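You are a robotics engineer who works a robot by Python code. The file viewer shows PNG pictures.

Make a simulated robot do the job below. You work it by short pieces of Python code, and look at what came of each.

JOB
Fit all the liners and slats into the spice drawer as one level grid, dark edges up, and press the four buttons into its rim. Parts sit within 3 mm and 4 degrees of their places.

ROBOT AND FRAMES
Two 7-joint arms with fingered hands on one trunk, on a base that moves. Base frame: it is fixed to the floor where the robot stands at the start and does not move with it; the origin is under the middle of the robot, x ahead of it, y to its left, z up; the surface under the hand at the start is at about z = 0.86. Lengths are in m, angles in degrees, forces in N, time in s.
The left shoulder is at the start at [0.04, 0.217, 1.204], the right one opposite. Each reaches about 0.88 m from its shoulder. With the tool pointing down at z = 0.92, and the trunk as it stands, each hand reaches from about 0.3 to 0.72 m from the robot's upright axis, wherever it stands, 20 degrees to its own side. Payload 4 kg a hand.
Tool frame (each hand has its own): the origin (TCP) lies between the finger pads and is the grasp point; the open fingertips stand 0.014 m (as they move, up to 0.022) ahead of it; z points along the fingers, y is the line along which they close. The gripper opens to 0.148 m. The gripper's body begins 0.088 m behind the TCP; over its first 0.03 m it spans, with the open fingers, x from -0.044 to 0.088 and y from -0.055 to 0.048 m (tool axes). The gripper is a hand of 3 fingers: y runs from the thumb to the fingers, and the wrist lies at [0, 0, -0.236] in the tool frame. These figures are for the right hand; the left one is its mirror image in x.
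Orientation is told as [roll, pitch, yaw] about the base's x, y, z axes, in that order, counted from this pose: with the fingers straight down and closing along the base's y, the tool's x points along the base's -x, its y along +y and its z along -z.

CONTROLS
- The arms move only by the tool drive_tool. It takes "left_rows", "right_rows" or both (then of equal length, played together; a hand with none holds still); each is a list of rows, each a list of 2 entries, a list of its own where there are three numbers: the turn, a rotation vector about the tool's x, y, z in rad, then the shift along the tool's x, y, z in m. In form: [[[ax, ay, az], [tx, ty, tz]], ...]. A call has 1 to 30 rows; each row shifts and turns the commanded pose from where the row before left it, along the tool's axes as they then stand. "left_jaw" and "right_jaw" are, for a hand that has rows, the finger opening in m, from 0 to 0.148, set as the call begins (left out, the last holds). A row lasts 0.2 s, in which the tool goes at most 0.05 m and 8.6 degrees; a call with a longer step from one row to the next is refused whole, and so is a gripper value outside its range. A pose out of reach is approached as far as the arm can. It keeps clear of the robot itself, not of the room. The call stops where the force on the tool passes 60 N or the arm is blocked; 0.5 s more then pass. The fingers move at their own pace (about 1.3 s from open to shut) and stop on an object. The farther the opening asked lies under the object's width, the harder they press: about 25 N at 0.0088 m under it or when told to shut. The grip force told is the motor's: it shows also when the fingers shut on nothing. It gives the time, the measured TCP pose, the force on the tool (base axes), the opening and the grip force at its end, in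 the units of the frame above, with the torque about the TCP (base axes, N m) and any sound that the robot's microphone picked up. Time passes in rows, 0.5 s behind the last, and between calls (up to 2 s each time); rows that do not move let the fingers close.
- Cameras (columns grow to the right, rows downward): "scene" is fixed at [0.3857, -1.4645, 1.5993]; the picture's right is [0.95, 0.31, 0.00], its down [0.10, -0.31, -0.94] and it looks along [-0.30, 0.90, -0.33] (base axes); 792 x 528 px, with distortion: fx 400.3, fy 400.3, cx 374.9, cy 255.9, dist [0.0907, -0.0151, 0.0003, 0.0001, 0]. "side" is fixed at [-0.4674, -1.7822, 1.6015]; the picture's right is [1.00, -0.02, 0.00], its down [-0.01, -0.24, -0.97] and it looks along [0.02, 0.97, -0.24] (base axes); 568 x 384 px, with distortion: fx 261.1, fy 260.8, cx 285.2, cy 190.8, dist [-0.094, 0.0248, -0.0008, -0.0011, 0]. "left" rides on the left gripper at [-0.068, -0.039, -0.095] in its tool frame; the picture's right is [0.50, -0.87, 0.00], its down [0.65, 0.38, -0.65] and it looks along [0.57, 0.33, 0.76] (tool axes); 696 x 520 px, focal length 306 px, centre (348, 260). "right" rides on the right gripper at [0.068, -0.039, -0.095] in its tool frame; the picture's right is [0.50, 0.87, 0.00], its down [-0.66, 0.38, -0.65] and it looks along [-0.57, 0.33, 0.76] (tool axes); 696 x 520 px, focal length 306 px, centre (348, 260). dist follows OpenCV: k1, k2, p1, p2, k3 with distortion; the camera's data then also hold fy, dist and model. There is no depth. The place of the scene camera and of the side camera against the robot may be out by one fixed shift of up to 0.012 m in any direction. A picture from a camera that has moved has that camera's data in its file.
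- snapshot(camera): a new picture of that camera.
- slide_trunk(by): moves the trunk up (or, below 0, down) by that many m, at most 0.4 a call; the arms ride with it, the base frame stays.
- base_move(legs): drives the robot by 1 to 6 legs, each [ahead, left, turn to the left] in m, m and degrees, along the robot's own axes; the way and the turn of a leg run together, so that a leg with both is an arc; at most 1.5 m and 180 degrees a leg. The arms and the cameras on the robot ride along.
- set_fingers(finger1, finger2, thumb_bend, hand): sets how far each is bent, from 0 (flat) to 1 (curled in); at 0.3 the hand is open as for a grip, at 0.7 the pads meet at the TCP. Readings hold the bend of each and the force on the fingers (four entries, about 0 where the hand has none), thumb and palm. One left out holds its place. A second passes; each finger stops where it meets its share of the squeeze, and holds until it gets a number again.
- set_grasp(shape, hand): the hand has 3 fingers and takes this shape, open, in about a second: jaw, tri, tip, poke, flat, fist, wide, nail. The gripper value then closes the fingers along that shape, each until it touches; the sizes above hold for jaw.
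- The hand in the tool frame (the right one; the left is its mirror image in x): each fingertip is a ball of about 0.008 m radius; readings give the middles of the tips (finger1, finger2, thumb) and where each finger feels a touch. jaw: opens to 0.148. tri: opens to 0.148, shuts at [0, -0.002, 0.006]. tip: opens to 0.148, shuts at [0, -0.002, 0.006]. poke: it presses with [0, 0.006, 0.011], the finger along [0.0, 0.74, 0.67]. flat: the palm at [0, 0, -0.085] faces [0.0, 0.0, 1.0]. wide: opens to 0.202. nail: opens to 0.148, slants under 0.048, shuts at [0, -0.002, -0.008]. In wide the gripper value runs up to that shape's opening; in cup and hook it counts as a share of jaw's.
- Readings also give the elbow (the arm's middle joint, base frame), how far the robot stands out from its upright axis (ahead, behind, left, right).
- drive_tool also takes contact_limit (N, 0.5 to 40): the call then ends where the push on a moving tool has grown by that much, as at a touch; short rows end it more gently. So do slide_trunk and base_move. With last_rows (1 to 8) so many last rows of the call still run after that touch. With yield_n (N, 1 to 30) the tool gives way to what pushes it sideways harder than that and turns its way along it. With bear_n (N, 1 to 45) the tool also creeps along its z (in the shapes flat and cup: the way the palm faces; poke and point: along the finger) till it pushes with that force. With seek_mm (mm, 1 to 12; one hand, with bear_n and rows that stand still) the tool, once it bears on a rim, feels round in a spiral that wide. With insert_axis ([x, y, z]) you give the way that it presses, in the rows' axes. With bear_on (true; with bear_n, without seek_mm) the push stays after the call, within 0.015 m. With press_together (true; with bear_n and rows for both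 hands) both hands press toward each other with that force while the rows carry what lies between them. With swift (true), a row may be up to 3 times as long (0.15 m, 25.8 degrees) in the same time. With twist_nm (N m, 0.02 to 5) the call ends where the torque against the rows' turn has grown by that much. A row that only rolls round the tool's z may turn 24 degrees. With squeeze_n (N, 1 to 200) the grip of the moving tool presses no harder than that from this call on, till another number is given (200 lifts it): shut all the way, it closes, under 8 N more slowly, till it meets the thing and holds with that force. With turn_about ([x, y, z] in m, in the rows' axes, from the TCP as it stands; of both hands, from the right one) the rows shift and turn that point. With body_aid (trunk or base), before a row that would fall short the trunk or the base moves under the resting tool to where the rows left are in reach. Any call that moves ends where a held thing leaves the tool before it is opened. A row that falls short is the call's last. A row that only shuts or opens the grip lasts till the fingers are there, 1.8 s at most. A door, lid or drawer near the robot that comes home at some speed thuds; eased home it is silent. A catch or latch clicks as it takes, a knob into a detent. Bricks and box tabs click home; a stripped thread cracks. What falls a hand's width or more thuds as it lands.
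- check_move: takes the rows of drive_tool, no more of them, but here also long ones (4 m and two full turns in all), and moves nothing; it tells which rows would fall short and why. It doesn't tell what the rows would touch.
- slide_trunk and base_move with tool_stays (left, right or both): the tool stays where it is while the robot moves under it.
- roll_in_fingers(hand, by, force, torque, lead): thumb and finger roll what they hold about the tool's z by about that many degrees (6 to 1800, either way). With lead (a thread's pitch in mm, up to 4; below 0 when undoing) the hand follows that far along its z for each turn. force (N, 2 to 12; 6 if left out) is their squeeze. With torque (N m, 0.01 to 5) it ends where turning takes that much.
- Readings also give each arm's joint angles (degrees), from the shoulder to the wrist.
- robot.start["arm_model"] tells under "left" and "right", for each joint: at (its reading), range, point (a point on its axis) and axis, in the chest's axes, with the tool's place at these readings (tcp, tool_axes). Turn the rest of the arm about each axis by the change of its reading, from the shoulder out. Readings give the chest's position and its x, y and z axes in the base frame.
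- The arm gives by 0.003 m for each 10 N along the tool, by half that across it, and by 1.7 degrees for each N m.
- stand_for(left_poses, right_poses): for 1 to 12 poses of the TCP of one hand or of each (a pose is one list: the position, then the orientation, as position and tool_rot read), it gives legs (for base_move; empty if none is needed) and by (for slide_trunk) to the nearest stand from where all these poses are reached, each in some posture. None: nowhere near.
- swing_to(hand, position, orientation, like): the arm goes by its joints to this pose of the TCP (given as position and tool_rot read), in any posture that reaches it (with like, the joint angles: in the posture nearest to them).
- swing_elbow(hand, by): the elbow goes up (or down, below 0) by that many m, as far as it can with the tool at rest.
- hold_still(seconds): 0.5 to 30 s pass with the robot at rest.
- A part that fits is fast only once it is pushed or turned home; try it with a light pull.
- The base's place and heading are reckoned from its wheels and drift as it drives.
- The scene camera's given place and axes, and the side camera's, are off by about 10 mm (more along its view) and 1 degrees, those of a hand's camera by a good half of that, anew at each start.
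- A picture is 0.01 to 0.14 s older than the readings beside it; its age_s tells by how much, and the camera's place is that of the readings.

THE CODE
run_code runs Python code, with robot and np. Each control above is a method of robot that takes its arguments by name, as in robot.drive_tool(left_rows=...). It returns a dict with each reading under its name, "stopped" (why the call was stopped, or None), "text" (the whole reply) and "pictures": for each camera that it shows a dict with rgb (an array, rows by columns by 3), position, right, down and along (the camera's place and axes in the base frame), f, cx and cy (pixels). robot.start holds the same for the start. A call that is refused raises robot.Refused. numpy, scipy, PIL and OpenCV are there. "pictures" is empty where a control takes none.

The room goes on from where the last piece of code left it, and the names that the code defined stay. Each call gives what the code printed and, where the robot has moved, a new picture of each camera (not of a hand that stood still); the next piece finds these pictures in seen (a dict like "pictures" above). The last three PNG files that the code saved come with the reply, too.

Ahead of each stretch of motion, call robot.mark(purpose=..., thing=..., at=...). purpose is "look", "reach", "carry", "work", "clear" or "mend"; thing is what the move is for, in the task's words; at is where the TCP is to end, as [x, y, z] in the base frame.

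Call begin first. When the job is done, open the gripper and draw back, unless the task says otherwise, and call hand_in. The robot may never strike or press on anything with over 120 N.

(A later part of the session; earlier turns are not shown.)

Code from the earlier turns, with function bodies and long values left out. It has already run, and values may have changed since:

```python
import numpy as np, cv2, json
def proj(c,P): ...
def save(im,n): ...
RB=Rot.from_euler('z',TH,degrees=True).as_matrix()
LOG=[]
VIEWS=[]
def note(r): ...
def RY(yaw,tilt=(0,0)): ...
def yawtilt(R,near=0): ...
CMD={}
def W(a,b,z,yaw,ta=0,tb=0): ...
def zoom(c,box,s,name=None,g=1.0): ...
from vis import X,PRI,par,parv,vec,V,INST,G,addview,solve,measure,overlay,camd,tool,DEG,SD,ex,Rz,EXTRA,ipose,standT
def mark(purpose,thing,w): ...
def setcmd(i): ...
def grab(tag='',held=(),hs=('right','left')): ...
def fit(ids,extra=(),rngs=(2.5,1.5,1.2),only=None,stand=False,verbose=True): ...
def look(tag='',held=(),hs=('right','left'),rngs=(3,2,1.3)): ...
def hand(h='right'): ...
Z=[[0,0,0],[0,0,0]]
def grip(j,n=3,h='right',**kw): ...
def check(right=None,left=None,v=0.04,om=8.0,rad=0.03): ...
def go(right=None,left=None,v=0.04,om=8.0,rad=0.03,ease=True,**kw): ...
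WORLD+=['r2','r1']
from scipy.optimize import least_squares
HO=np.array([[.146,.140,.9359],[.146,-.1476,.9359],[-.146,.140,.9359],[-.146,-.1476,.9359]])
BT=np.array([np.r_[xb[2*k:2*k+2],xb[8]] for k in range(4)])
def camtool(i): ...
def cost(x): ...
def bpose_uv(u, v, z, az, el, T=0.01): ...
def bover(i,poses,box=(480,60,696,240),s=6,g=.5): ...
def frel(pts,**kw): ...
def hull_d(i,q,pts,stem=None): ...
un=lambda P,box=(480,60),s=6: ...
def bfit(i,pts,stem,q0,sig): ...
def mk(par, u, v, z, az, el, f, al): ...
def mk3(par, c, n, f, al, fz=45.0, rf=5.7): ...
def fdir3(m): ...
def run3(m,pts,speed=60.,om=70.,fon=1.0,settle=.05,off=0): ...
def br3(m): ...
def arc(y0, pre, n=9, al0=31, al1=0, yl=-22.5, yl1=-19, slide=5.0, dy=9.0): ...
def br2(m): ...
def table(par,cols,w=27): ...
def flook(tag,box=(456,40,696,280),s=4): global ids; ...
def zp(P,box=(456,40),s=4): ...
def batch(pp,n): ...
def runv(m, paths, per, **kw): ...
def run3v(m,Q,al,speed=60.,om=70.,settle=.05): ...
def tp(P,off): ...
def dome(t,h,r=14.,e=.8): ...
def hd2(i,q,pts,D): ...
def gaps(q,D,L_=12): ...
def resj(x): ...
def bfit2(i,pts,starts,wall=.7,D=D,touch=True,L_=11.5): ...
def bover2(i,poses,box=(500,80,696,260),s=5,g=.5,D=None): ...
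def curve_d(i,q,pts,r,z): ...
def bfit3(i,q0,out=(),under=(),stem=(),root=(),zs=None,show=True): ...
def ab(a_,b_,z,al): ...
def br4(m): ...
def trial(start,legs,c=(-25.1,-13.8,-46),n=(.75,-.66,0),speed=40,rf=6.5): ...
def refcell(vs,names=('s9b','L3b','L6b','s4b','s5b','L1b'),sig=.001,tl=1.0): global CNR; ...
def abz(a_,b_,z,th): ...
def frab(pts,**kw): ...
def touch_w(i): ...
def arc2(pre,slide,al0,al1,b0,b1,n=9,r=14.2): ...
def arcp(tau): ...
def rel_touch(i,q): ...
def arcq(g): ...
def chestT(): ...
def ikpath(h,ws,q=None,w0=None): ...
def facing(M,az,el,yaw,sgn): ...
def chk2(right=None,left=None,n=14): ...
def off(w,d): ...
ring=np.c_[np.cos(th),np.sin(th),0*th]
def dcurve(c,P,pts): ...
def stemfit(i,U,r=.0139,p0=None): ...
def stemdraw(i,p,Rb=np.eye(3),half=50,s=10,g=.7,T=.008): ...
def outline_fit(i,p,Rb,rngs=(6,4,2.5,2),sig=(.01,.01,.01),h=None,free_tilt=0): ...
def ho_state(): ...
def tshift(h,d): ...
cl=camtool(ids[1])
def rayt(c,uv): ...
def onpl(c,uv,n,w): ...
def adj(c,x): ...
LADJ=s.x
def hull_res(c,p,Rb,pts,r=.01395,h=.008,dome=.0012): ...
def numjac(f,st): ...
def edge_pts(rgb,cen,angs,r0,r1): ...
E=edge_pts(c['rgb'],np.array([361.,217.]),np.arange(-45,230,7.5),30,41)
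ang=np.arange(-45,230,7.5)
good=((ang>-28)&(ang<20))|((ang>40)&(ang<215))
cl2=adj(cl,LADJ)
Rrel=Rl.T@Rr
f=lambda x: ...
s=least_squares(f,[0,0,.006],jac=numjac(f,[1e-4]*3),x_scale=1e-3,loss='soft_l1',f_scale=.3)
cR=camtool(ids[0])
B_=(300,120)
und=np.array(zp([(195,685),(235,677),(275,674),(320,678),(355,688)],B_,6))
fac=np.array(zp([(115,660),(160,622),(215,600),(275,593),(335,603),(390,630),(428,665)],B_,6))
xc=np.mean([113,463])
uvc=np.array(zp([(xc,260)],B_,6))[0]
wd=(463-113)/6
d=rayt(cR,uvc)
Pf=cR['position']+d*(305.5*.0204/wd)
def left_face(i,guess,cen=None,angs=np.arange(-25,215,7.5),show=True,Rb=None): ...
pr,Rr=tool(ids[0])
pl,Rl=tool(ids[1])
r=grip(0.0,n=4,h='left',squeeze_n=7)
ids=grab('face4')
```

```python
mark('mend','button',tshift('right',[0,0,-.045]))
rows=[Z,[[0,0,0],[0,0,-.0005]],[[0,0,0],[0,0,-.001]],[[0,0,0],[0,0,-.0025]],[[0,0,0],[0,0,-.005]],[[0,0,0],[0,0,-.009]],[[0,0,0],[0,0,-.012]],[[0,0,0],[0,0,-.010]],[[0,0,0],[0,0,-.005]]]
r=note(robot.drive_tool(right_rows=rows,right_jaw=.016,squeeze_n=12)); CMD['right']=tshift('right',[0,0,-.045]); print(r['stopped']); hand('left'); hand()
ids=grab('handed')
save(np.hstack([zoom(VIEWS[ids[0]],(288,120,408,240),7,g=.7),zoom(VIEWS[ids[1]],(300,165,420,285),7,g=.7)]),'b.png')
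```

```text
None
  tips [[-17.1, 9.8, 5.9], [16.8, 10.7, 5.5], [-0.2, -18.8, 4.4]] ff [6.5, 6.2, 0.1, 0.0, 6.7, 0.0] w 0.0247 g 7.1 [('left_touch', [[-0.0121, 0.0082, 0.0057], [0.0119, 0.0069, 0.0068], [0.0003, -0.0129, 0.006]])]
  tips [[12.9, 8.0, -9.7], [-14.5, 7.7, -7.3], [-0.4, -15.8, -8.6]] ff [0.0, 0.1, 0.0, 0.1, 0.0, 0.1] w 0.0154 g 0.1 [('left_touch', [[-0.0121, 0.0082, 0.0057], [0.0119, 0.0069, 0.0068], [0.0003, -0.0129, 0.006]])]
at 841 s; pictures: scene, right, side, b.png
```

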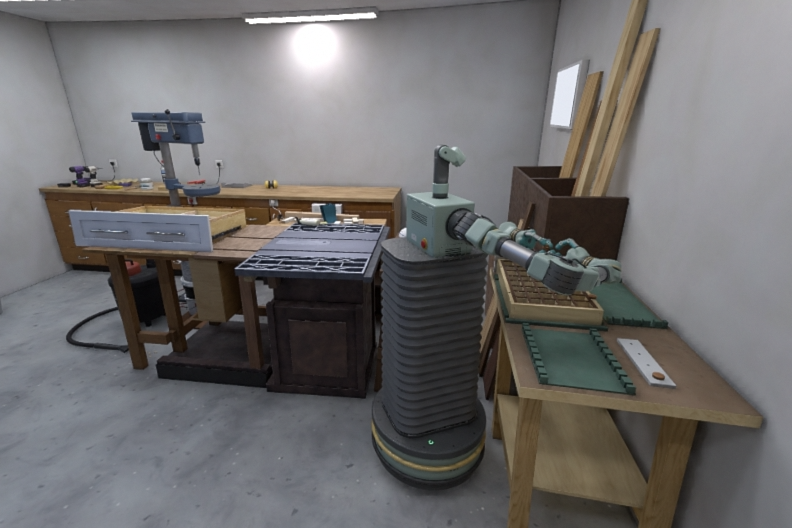

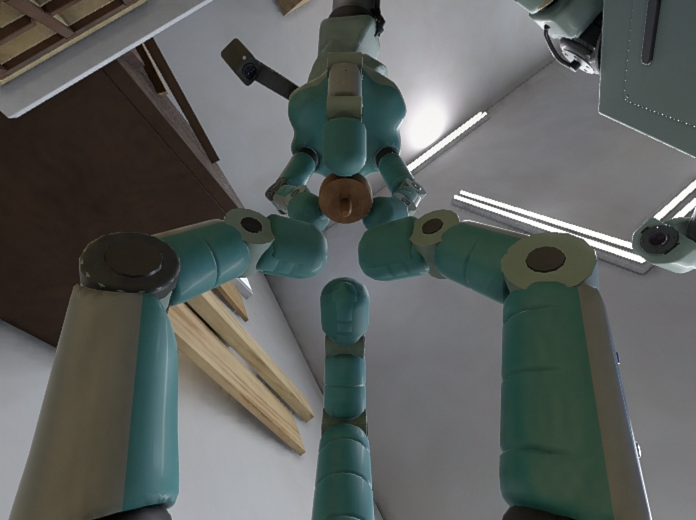

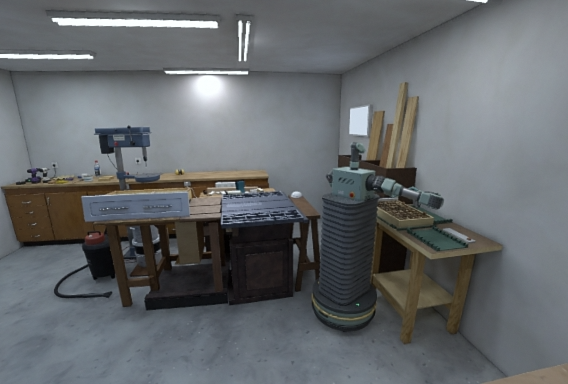

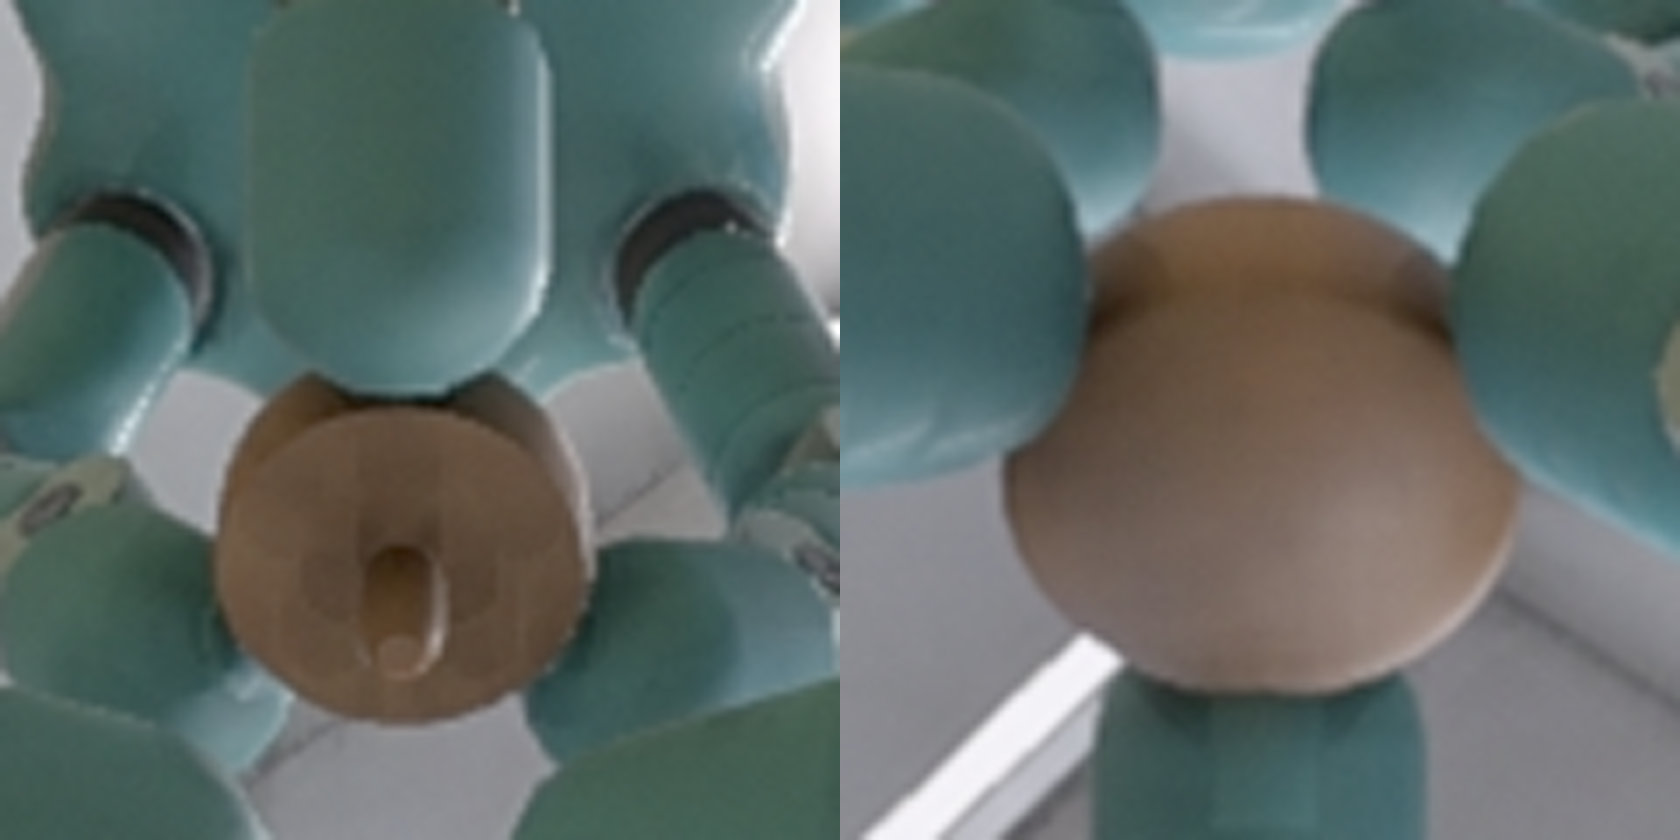

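```python
cR=camtool(ids[0]); B_=(288,120); pr,Rr=tool(ids[0]); pl,Rl=tool(ids[1])
cen=np.array(zp([(403,565)],B_,7))[0]
angs=np.r_[np.arange(0,181,10.)]
rr=1/np.sqrt((np.cos(np.radians(angs))/26.8)**2+(np.sin(np.radians(angs))/22.8)**2)
E=np.vstack([edge_pts(VIEWS[ids[0]]['rgb'],cen,[a],r_-2,r_+2) for a,r_ in zip(angs,rr)])
E=np.vstack([E,zp([(403,406),(345,413),(460,413),(290,437),(520,440)],B_,7)])
tipuv=np.array(zp([(401,657)],B_,7))[0]; rootuv=np.array(zp([(403,546)],B_,7))
def f(x):
    Rb=ex(np.r_[x[3:5],0]); p=x[:3]
    return np.r_[dcurve(cR,p+.01395*ring@Rb.T,E),2*(proj(cR,p-.010*Rb[:,2])-tipuv),dcurve(cR,p+.003*ring@Rb.T,rootuv)]
s=least_squares(f,[0,0,.043,0,0],x_scale=[1e-3]*3+[.01]*2,loss='soft_l1',f_scale=.4); print((s.x[:3]*1e3).round(2),(s.x[3:]/DEG).round(2),s.fun.round(1))
axb=Rl.T@Rr@(-ex(np.r_[s.x[3:5],0])[:,2]); print('stem direction in left tool (deg)',(axb[:2]/DEG).round(2),'underside in left tool',(Rl.T@(pr+Rr@s.x[:3]-pl)*1e3).round(1))
v=np.cross([0,0,1],axb); RbL=ex(v)@np.diag([1,-1,-1.])
x,ax=left_face(ids[1],[0,0,.001],angs=np.r_[np.arange(0,65,6),np.arange(118,185,6),np.arange(242,300,5)],Rb=RbL)
T=[np.mean(l['left_touch'],0) for l in LOG if l.get('left_touch') and all(t is not None for t in l['left_touch'])]; print('touch centre',(np.array(T)*1e3).round(1))
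```

```text
[-0.87  1.17 43.3 ] [2.   3.96] [-0.5  0.1  0.3 -0.2 -0.   0.5  0.2 -0.   0.  -0.2  0.1 -0.4  0.   0.2  0.3 -0.7  0.1 -0.1  0.2  0.  -0.  -0.1  0.1 -0.1  0.1  0.   0.8]
stem direction in left tool (deg) [ 3.98 -2.36] underside in left tool [ 1.5  1.1 13.4]
face in left tool [0.05 0.4  0.7 ] on-axis reading [-0.15  0.3   0.4 ] med 0.09
touch centre [[0.1 0.1 6. ]
 [0.  0.7 6.2]]
at 841 s; pictures: a.png
```

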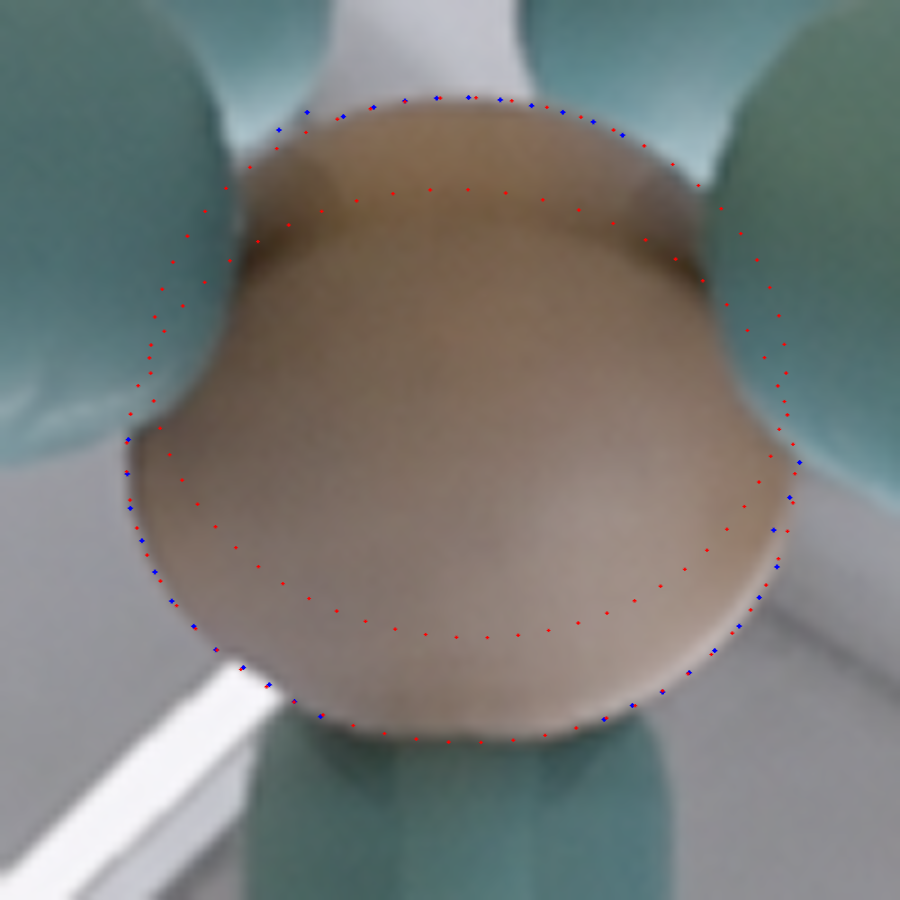

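```python
vv=v*.9; BL=dict(p=x-LADJ[:3],R=ex(vv)@np.diag([1,-1,-1.]))
def lpose(h,ztip,yaw):
    R=RY(yaw)@ex(-vv); tipw=HO[h]+[0,0,ztip]; tip_t=BL['p']-.018*BL['R'][:,2]
    y,t=yawtilt(R,yaw); return np.r_[tipw-R@tip_t,y,t]
wh=lpose(2,.019,90); print(wh)
r=note(robot.set_grasp(shape='wide',hand='right'))
wv=wh.copy(); wv[2]=1.03; wv[:2]+=[.01,-.01]
PL=[wv,wh]; PRt=[W(.17,-.27,1.05,50,20,11),W(BT[3,0],BT[3,1]+.02,.99,45),W(BT[3,0],BT[3,1],.95,45),W(BT[3,0],BT[3,1],.915,45)]
check(right=PRt,left=PL,v=.03,om=5)
```

```text
[-0.1456  0.1397  0.9727 90.      3.5786  2.1227]
every row is in reach
at 842 s; pictures: scene, right, side
```

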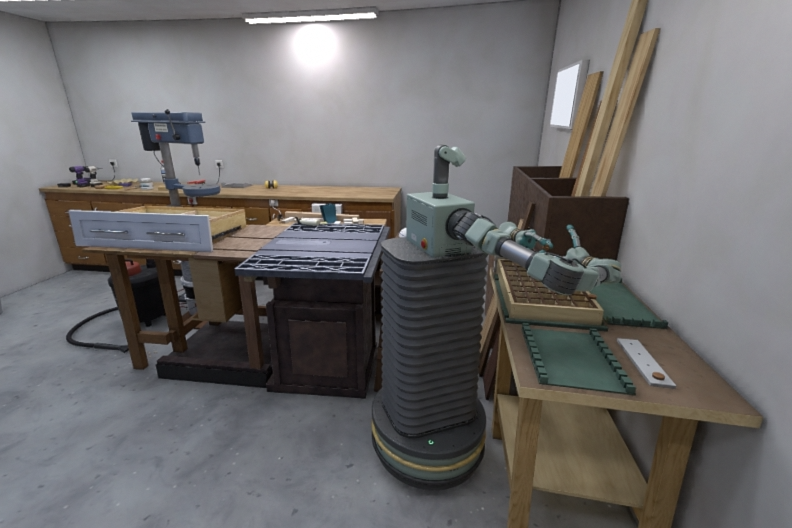

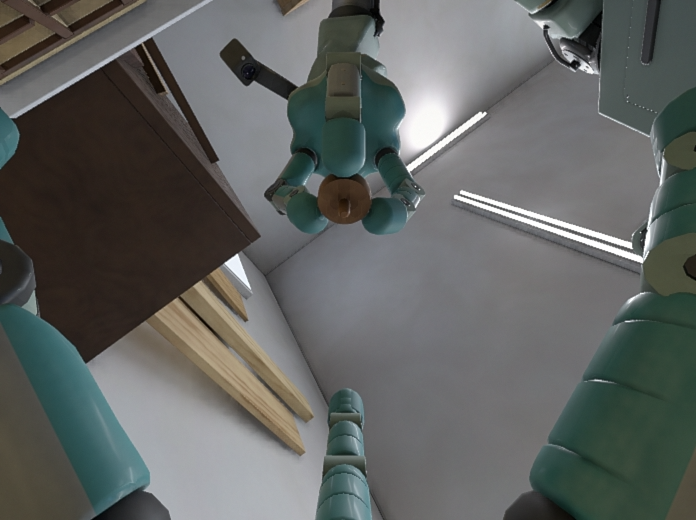

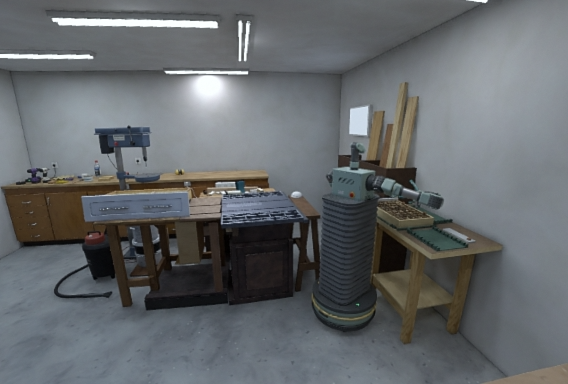

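```python
mark('carry','button',wh)
r=go(right=PRt,left=PL,v=.03,om=5,rad=.03,right_jaw=.042,still=1); hand('left')
ids=look('L_over')
save(overlay(ids[1],s=2),'b.png')
def lshow(h,refit=True,s=7):
    global BL
    i=ids[1]; p,R=tool(i)
    pb,Rb=p+R@BL['p'],R@BL['R']; e=pb-.018*Rb[:,2]-HO[h]
    print('stem tip - hole',(e*1e3).round(2),'face over rim %.2f'%((pb[2]-HO[h,2])*1e3),'tilt',(Rb[:2,2]/DEG).round(2))
    c=camd(i); u=proj(c,pb-.008*Rb[:,2]); box=np.array([u[0]-65,u[1]-75,u[0]+65,u[1]+55]).astype(int); im=zoom(c,box,s,g=.7).copy()
    f=lambda P: np.round(((proj(c,P)-box[:2]+.5)*s-.5)*16).astype(np.int32)
    for P,col in ((pb+(ring[::12]*.01395-[0,0,.0003])@Rb.T,(255,0,0)),(pb+(ring[::12]*.01395-[0,0,.008])@Rb.T,(255,255,0)),(pb+(ring[::30]*.003-[0,0,.018])@Rb.T,(0,255,0)),(HO[h]+ring[::30]*.00403,(0,80,255))):
        for q in f(P): cv2.circle(im,tuple(int(k) for k in q),18,col,-1,cv2.LINE_AA,4)
    save(im,'a.png'); return e
e=lshow(2)
```

```text
t=848.2 right cmd [ 0.2055 -0.5399  0.915 ] [45.  0.  0.] err [0.4 0.6 3.4 0.1 0.1 0.1] F [-0.2  0.1 -0.2] T [ 0.    0.01 -0.02] w 0.0411 g 0.0 q [  72   82  -78   48 -118  101    8]
t=848.2 left cmd [-0.1456  0.1397  0.9727] [90.    3.58  2.12] err [-1.7  1.3 -0.2  0.1 -0.3 -0.1] F [-0.5 -0.3  0.7] T [0.   0.01 0.  ] w 0.0229 g 7.1 q [  88   13  -87  120 -130  119   37]
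   ['stops so far: 1, the hardest at 65 N']
  tips [[-17.1, 9.8, 5.9], [17.6, 9.7, 5.9], [0.2, -19.6, 6.6]] ff [6.8, 6.6, 0.0, 0.1, 5.9, 0.0] w 0.0229 g 7.1 [('left_touch', [[-0.0116, 0.0085, 0.0064], [0.0124, 0.0083, 0.0063], [0.0002, -0.0131, 0.0059]])]
view 586 right n 17 med 0.15 >1px 0.06 dt [-0.9 -0.1  0.3] dr [0.02 0.   0.04] 
view 587 left n 858 med 0.35 >1px 0.10 dt [-0.1  0.2 -0.5] dr [-0.01  0.04 -0.08] 
  right at [ 0.2048 -0.5393  0.9188] [45.17  0.11  0.11] moved est by [-0.7  0.7  3.8] [0.17 0.11 0.11]
  left at [-0.1486  0.1407  0.9714] [89.89  3.39  2.  ] moved est by [-3.   1.  -1.3] [-0.11 -0.19 -0.13]
stem tip - hole [-2.94  0.94 17.68] face over rim 35.68 tilt [-0.12  0.2 ]
at 848 s; pictures: scene, right, left, side, b.png, a.png
```

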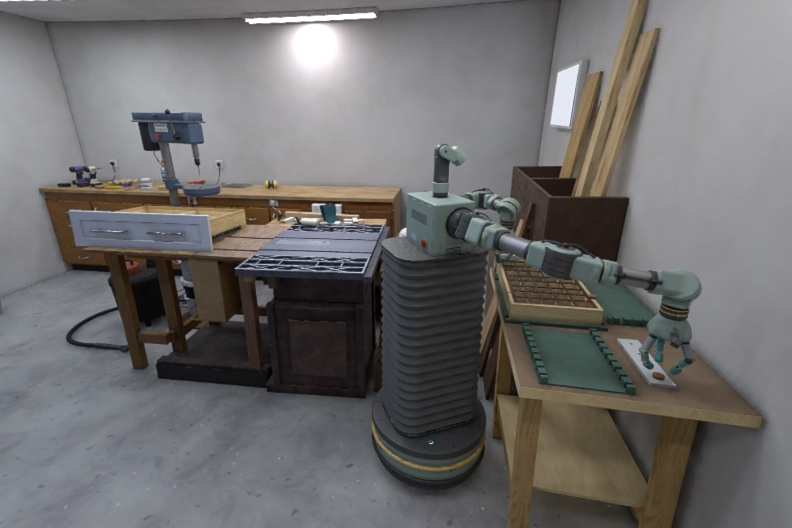

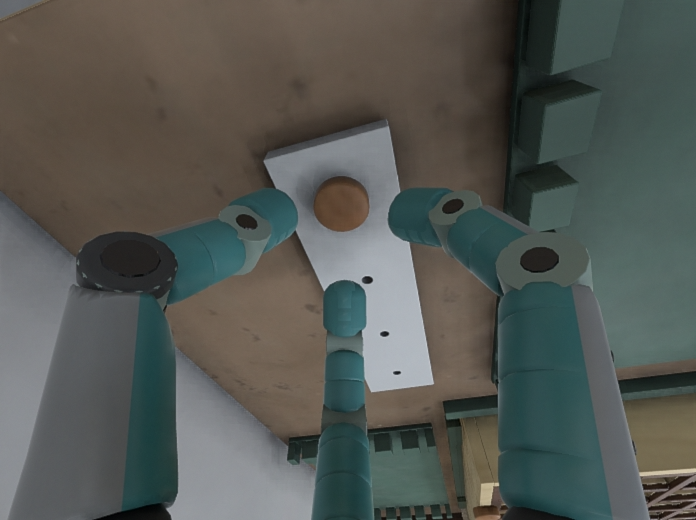

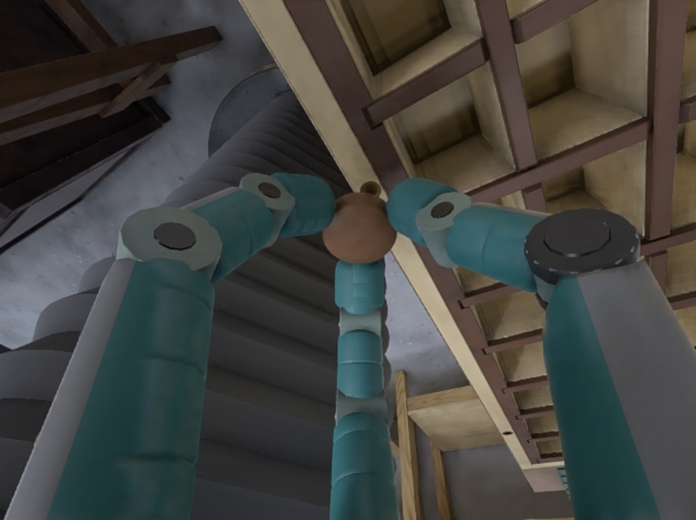

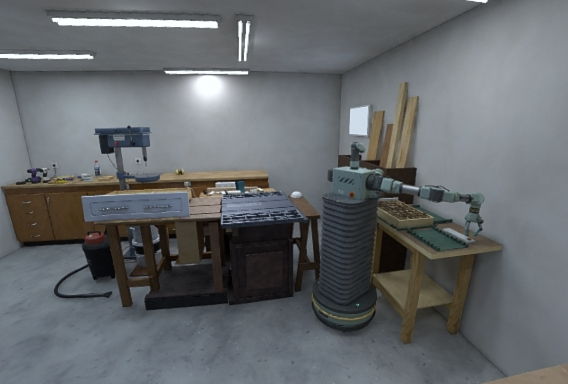

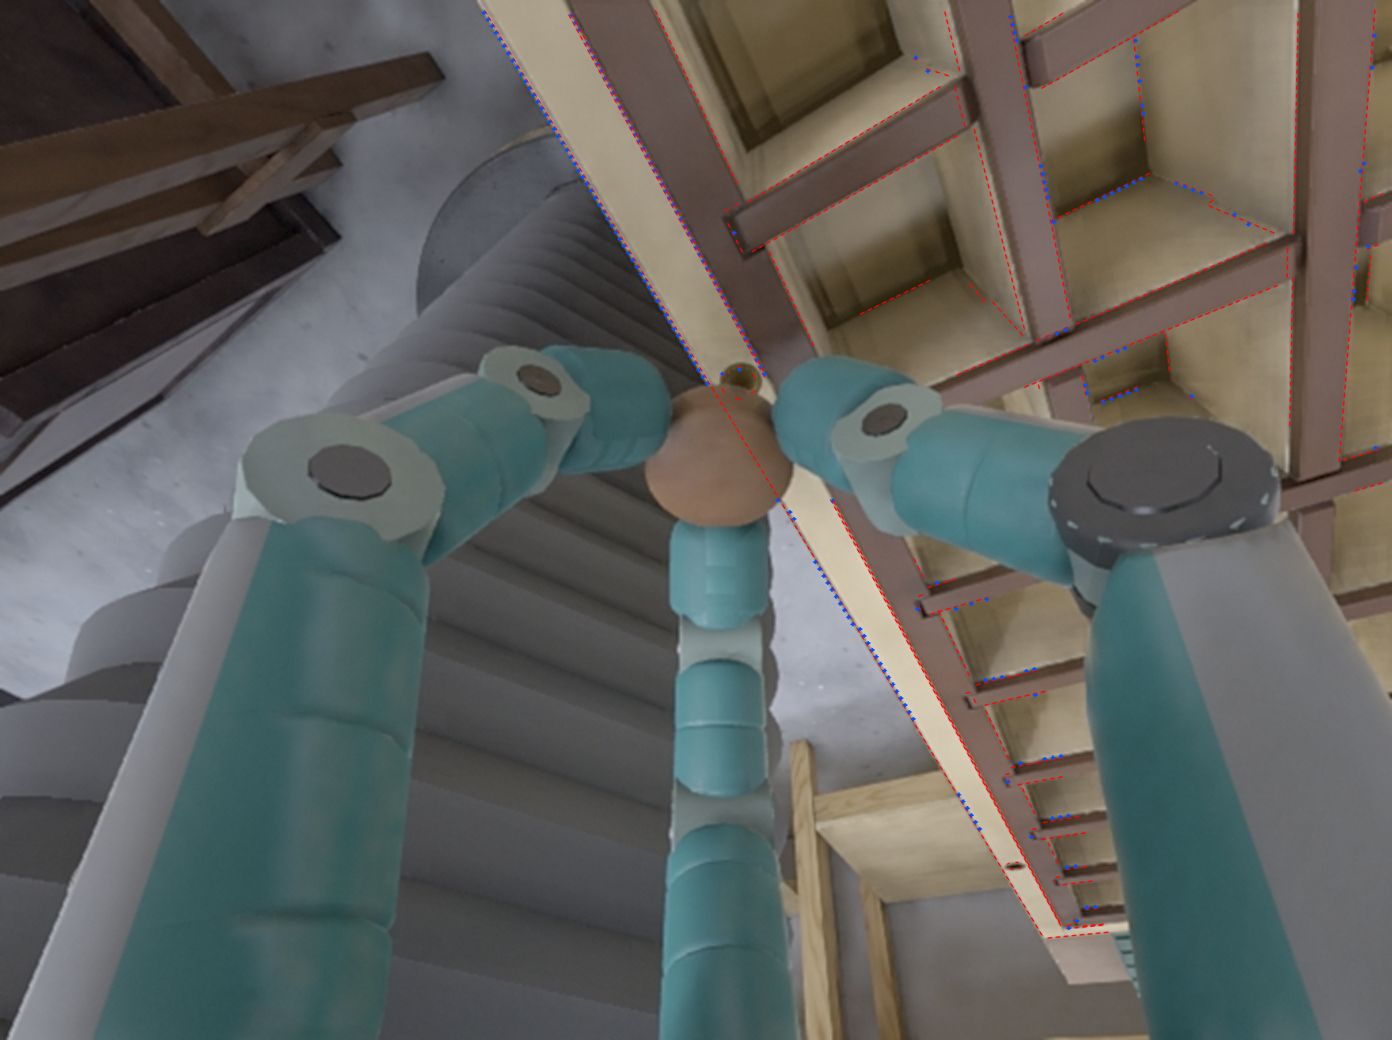

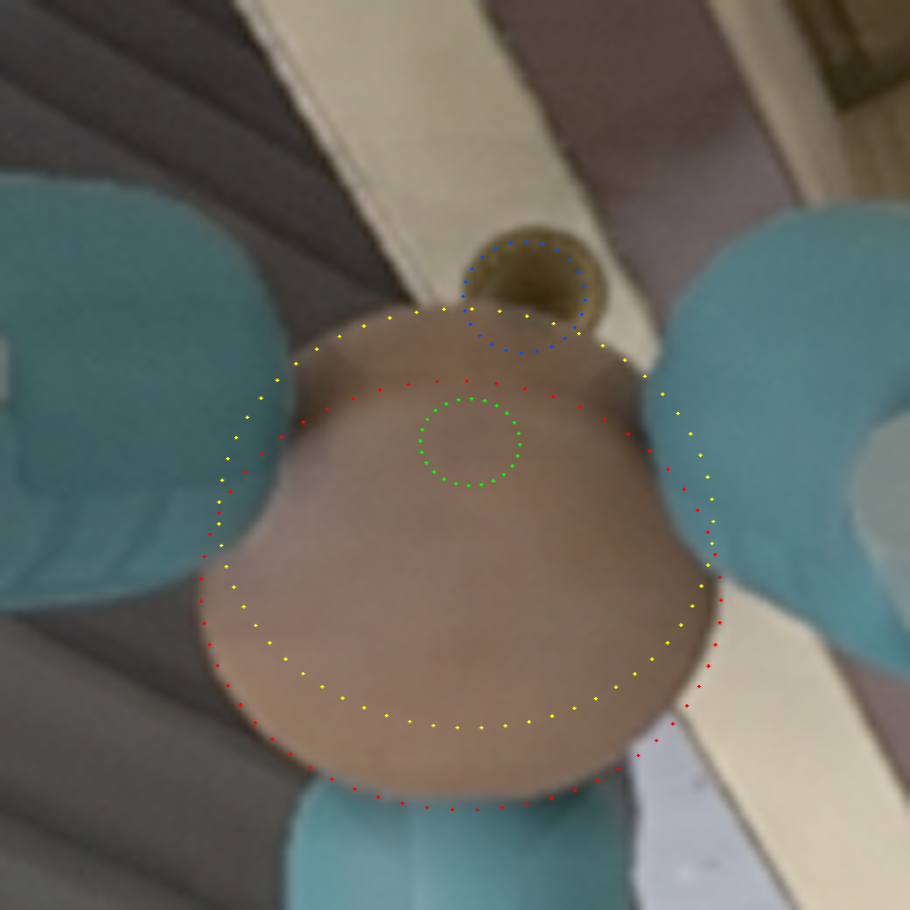

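```python
def loosefit(i,sr=.4,st=.003,rngs=(3,2,1.5,1.2)):
    for k in range(3): PRI['v%d.r%d'%(i,k)]=(0,sr*DEG); PRI['v%d.t%d'%(i,k)]=(0,st)
    fit([i],only=WORLD,rngs=rngs)
i=ids[1]; loosefit(i)
def hole_here(i,h,angs,r0=.0047):
    c=camd(i); x=HO[h].copy()
    for rng in (3.5,2):
        cen=proj(c,x); uv=proj(c,x+r0*ring); aa=np.arctan2(*(uv-cen).T[::-1]); o=np.argsort(aa); rr=np.interp(np.radians(angs),aa[o],np.linalg.norm(uv-cen,axis=1)[o],period=2*np.pi)
        E=np.vstack([edge_pts(VIEWS[i]['rgb'],cen,[a],r_-rng,r_+rng) for a,r_ in zip(angs,rr)])
        s=least_squares(lambda q: dcurve(c,np.r_[q[:2],HO[h,2]]+q[2]*ring,E),np.r_[x[:2],r0],x_scale=1e-3,loss='soft_l1',f_scale=.3); x[:2]=s.x[:2]; r0=s.x[2]
    print('hole seen - model',((x-HO[h])*1e3).round(2),'r %.2f'%(r0*1e3),'med %.2f'%np.median(abs(s.fun))); return x
hx=hole_here(i,2,np.arange(175,385,10))
x,ax=left_face(i,[0,0,.001],angs=np.r_[np.arange(0,65,6),np.arange(118,185,6),np.arange(240,275,5)],Rb=BL['R'],show=False)
BL['p']=x-LADJ[:3]
setcmd(i); e=lshow(2); print('tip - seen hole',((e+HO[2]-hx)*1e3).round(2))
save(overlay(i,box=(200,0,696,400),s=3),'b.png')
```

```text
view 587 left n 814 med 0.34 >1px 0.06 dt [-0.1  0.3 -0.5] dr [ 0.    0.04 -0.1 ] 
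hole seen - model [ 0.72 -0.13  0.  ] r 4.86 med 0.08
face in left tool [-0.22  0.72  0.89] on-axis reading [-0.34  0.66  0.72] med 0.17
  left at [-0.1486  0.1408  0.9714] [89.87  3.4   2.  ] moved est by [0. 0. 0.] [-0.02  0.01  0.01]
stem tip - hole [-3.26  1.27 17.56] face over rim 35.56 tilt [-0.11  0.19]
tip - seen hole [-3.98  1.4  17.56]
at 848 s; pictures: a.png, b.png
```

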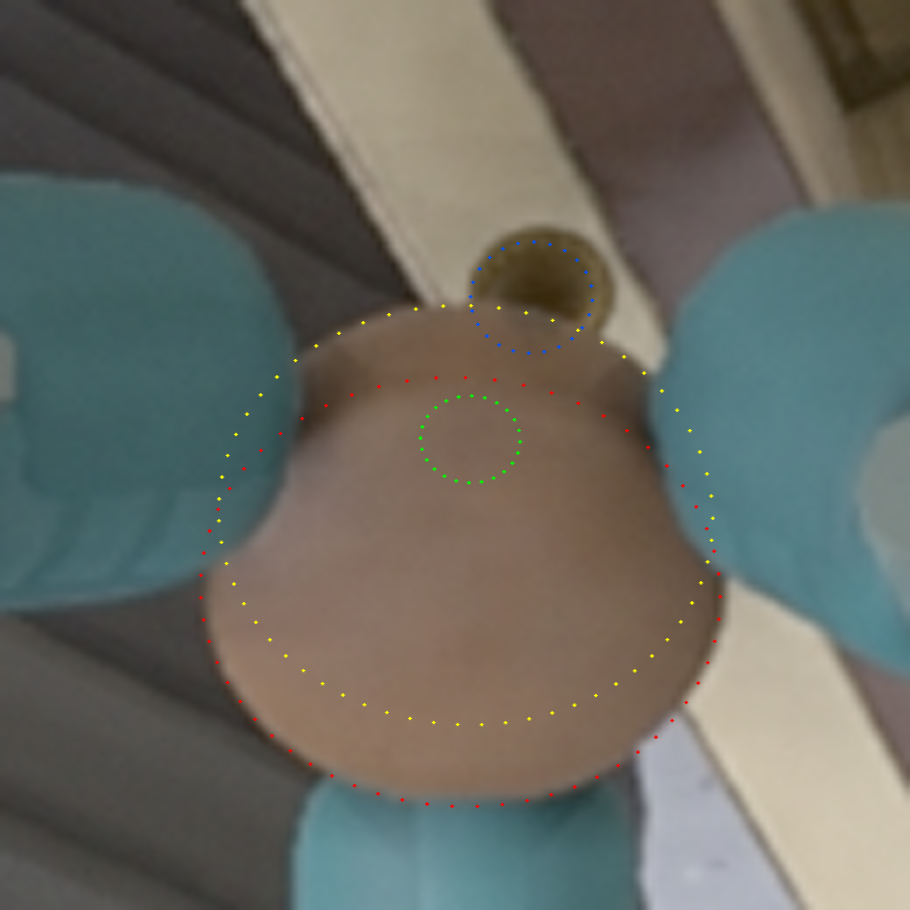

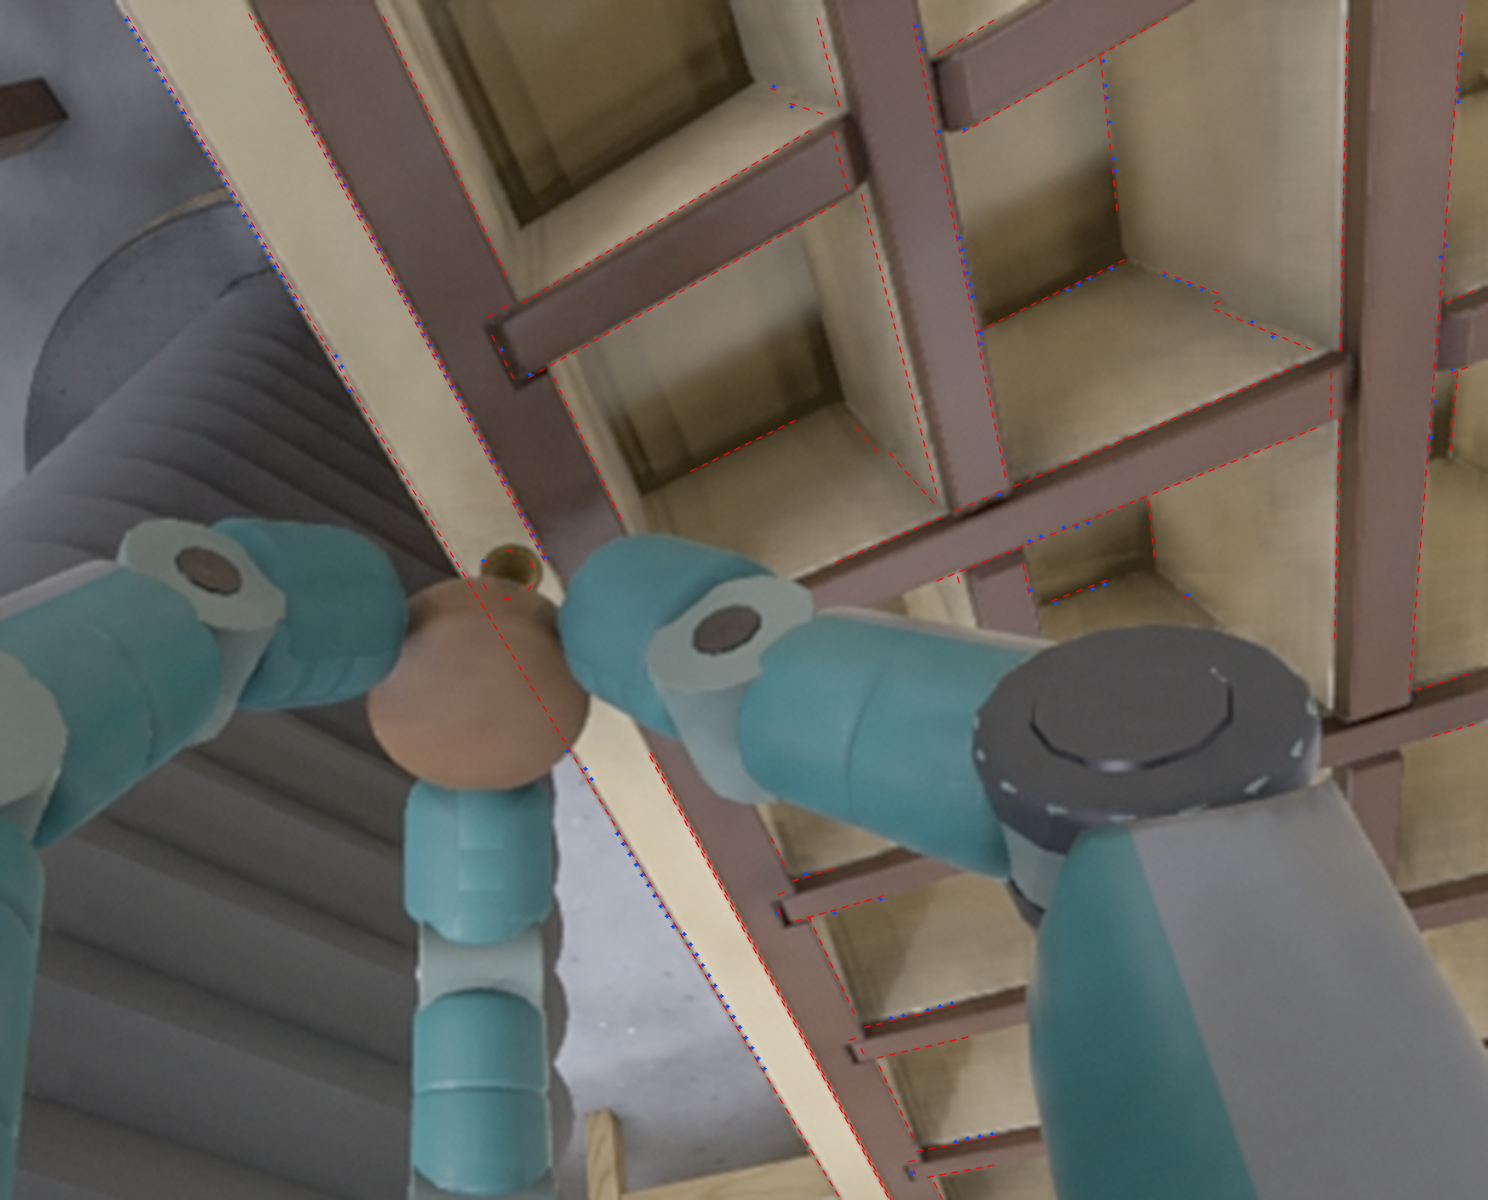

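```python
HO2=HO.copy(); HO[2,:2]+=[.0006,-.0001]
def lerr(h):
    p,R=tool(ids[1]); pb,Rb=p+R@BL['p'],R@BL['R']; return pb-.018*Rb[:,2]-HO[h]
def llook(tag):
    global ids
    ids=grab(tag); 
    for k in range(3): PRI['v%d.t%d'%(ids[1],k)]=(0,.002); PRI['v%d.r%d'%(ids[1],k)]=(0,.15*DEG)
    fit([ids[1]],only=WORLD,rngs=(5,3,2,1.3)); setcmd(ids[1])
    x,ax=left_face(ids[1],BL['p']+LADJ[:3],angs=np.r_[np.arange(0,65,6),np.arange(118,185,6),np.arange(245,295,5)],Rb=BL['R'],show=False); return x-LADJ[:3]
e=lerr(2); w=CMD['left'].copy(); w[:2]-=.85*e[:2]; w[2]-=e[2]-.004
r=go(left=[w],v=.004,om=1,contact_limit=3,still=1,squeeze_n=12); hand('left')
xb=llook('L_near'); e=lshow(2)
```

```text
t=849.7 left cmd [-0.1453  0.1396  0.9579] [89.87  3.4   2.  ] err [ 2.6 -0.8  2.7  0.2 -0.1  0. ] F [ 0.9  0.3 -0.2] T [-0.   -0.03 -0.04] w 0.0236 g 12.2 q [  87   12  -88  118 -131  118   37]
   ['stops so far: 1, the hardest at 65 N']
  tips [[-16.8, 10.5, 5.0], [17.6, 9.7, 5.9], [0.0, -17.6, 4.8]] ff [10.9, 10.8, 0.0, 0.1, 10.3, 0.0] w 0.0236 g 12.2 [('left_touch', [[-0.0117, 0.0079, 0.005], [0.0121, 0.0085, 0.0063], [0.0, -0.0132, 0.0064]])]
view 589 left n 779 med 0.36 >1px 0.08 dt [-0.4  0.8  0.3] dr [-0.02  0.06 -0.17] 
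  left at [-0.1434  0.1384  0.9594] [89.85  3.39  2.  ] moved est by [ 1.9 -1.2  1.5] [-0.02 -0.01 -0.01]
face in left tool [0.27 1.17 0.89] on-axis reading [-0.42  0.82 -0.12] med 0.17
stem tip - hole [ 1.34 -1.03  5.53] face over rim 23.53 tilt [-0.12  0.19]
at 850 s; pictures: scene, left, side, a.png
```

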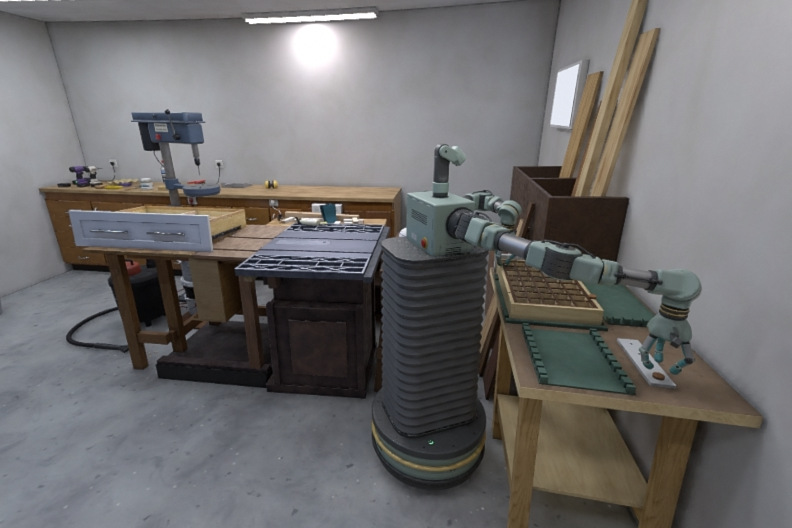

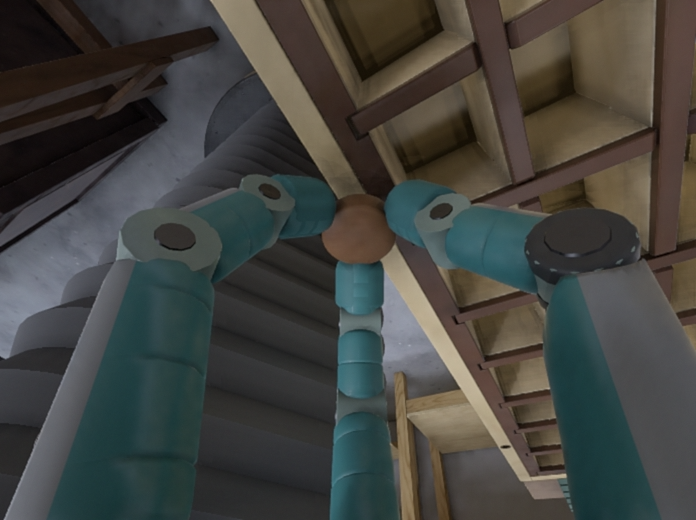

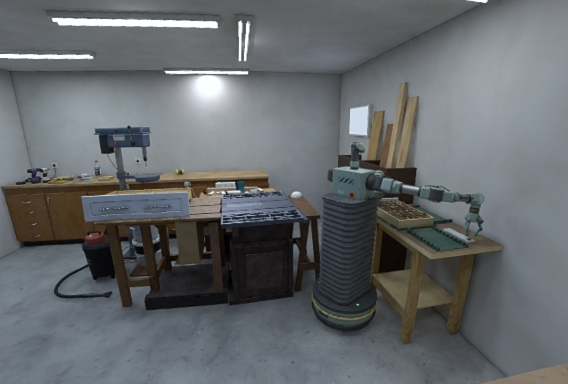

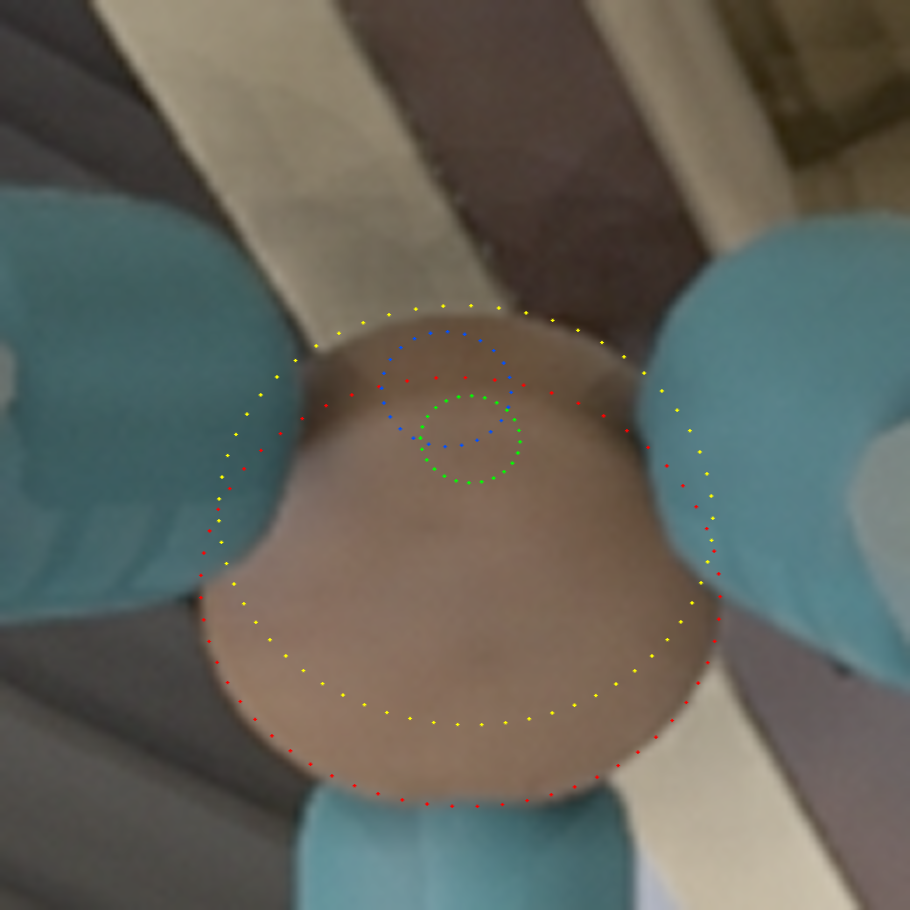

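```python
BL['p']=.3*BL['p']+.7*xb; e=lerr(2); print(e*1e3)
w=CMD['left'].copy(); w[:2]-=.8*e[:2]; w1=w.copy(); w1[2]+=.0025-e[2]; w2=w.copy(); w2[2]+=-.0075-e[2]
r=go(left=[w1,w2],v=.0015,om=1,rad=.001,contact_limit=4,still=1); hand('left')
xb=llook('L_in'); BL['p']=.3*BL['p']+.7*xb; e=lshow(2)
```

```text
[ 1.0252 -1.3722  5.5149]
t=852.0 left cmd [-0.1442  0.1395  0.9464] [89.85  3.39  2.  ] err [-0.1  1.3  7.2  0.3 -0.1  0. ] F [ 0.4 -0.4  1. ] T [-0.   -0.03  0.02] w 0.024 g 12.6 q [  86   13  -88  119 -132  119   36]
  STOP: stopped in row 9 (left hand): the force on the tool changed by as much as was asked; the commanded pose now lies on the row's line, as far along as the tool got
   ['stops so far: 1, the hardest at 65 N', "stopped in row 9 (left hand): the force on the tool changed by as much as was asked; the commanded pose now lies on the row's line, as far along as the tool got"]
  tips [[-16.8, 10.5, 5.0], [17.6, 9.9, 4.8], [0.0, -17.6, 4.8]] ff [12.0, 11.0, 0.1, 0.0, 10.6, 0.0] w 0.024 g 12.6 [('left_touch', [[-0.0116, 0.0078, 0.0048], [0.0117, 0.0076, 0.0054], [-0.0003, -0.0127, 0.0048]])]
view 591 left n 710 med 0.35 >1px 0.05 dt [0.  1.4 0.7] dr [ 0.17  0.37 -0.2 ] 
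  left at [-0.144   0.1402  0.9533] [89.82  3.43  2.37] moved est by [ 0.2 -0.6 -0.3] [-0.29  0.14  0.36]
face in left tool [-0.09  1.06  0.37] on-axis reading [-0.45  0.87 -0.16] med 0.23
stem tip - hole [ 0.24  0.58 -0.2 ] face over rim 17.80 tilt [0.26 0.16]
at 852 s; pictures: scene, left, side, a.png
```

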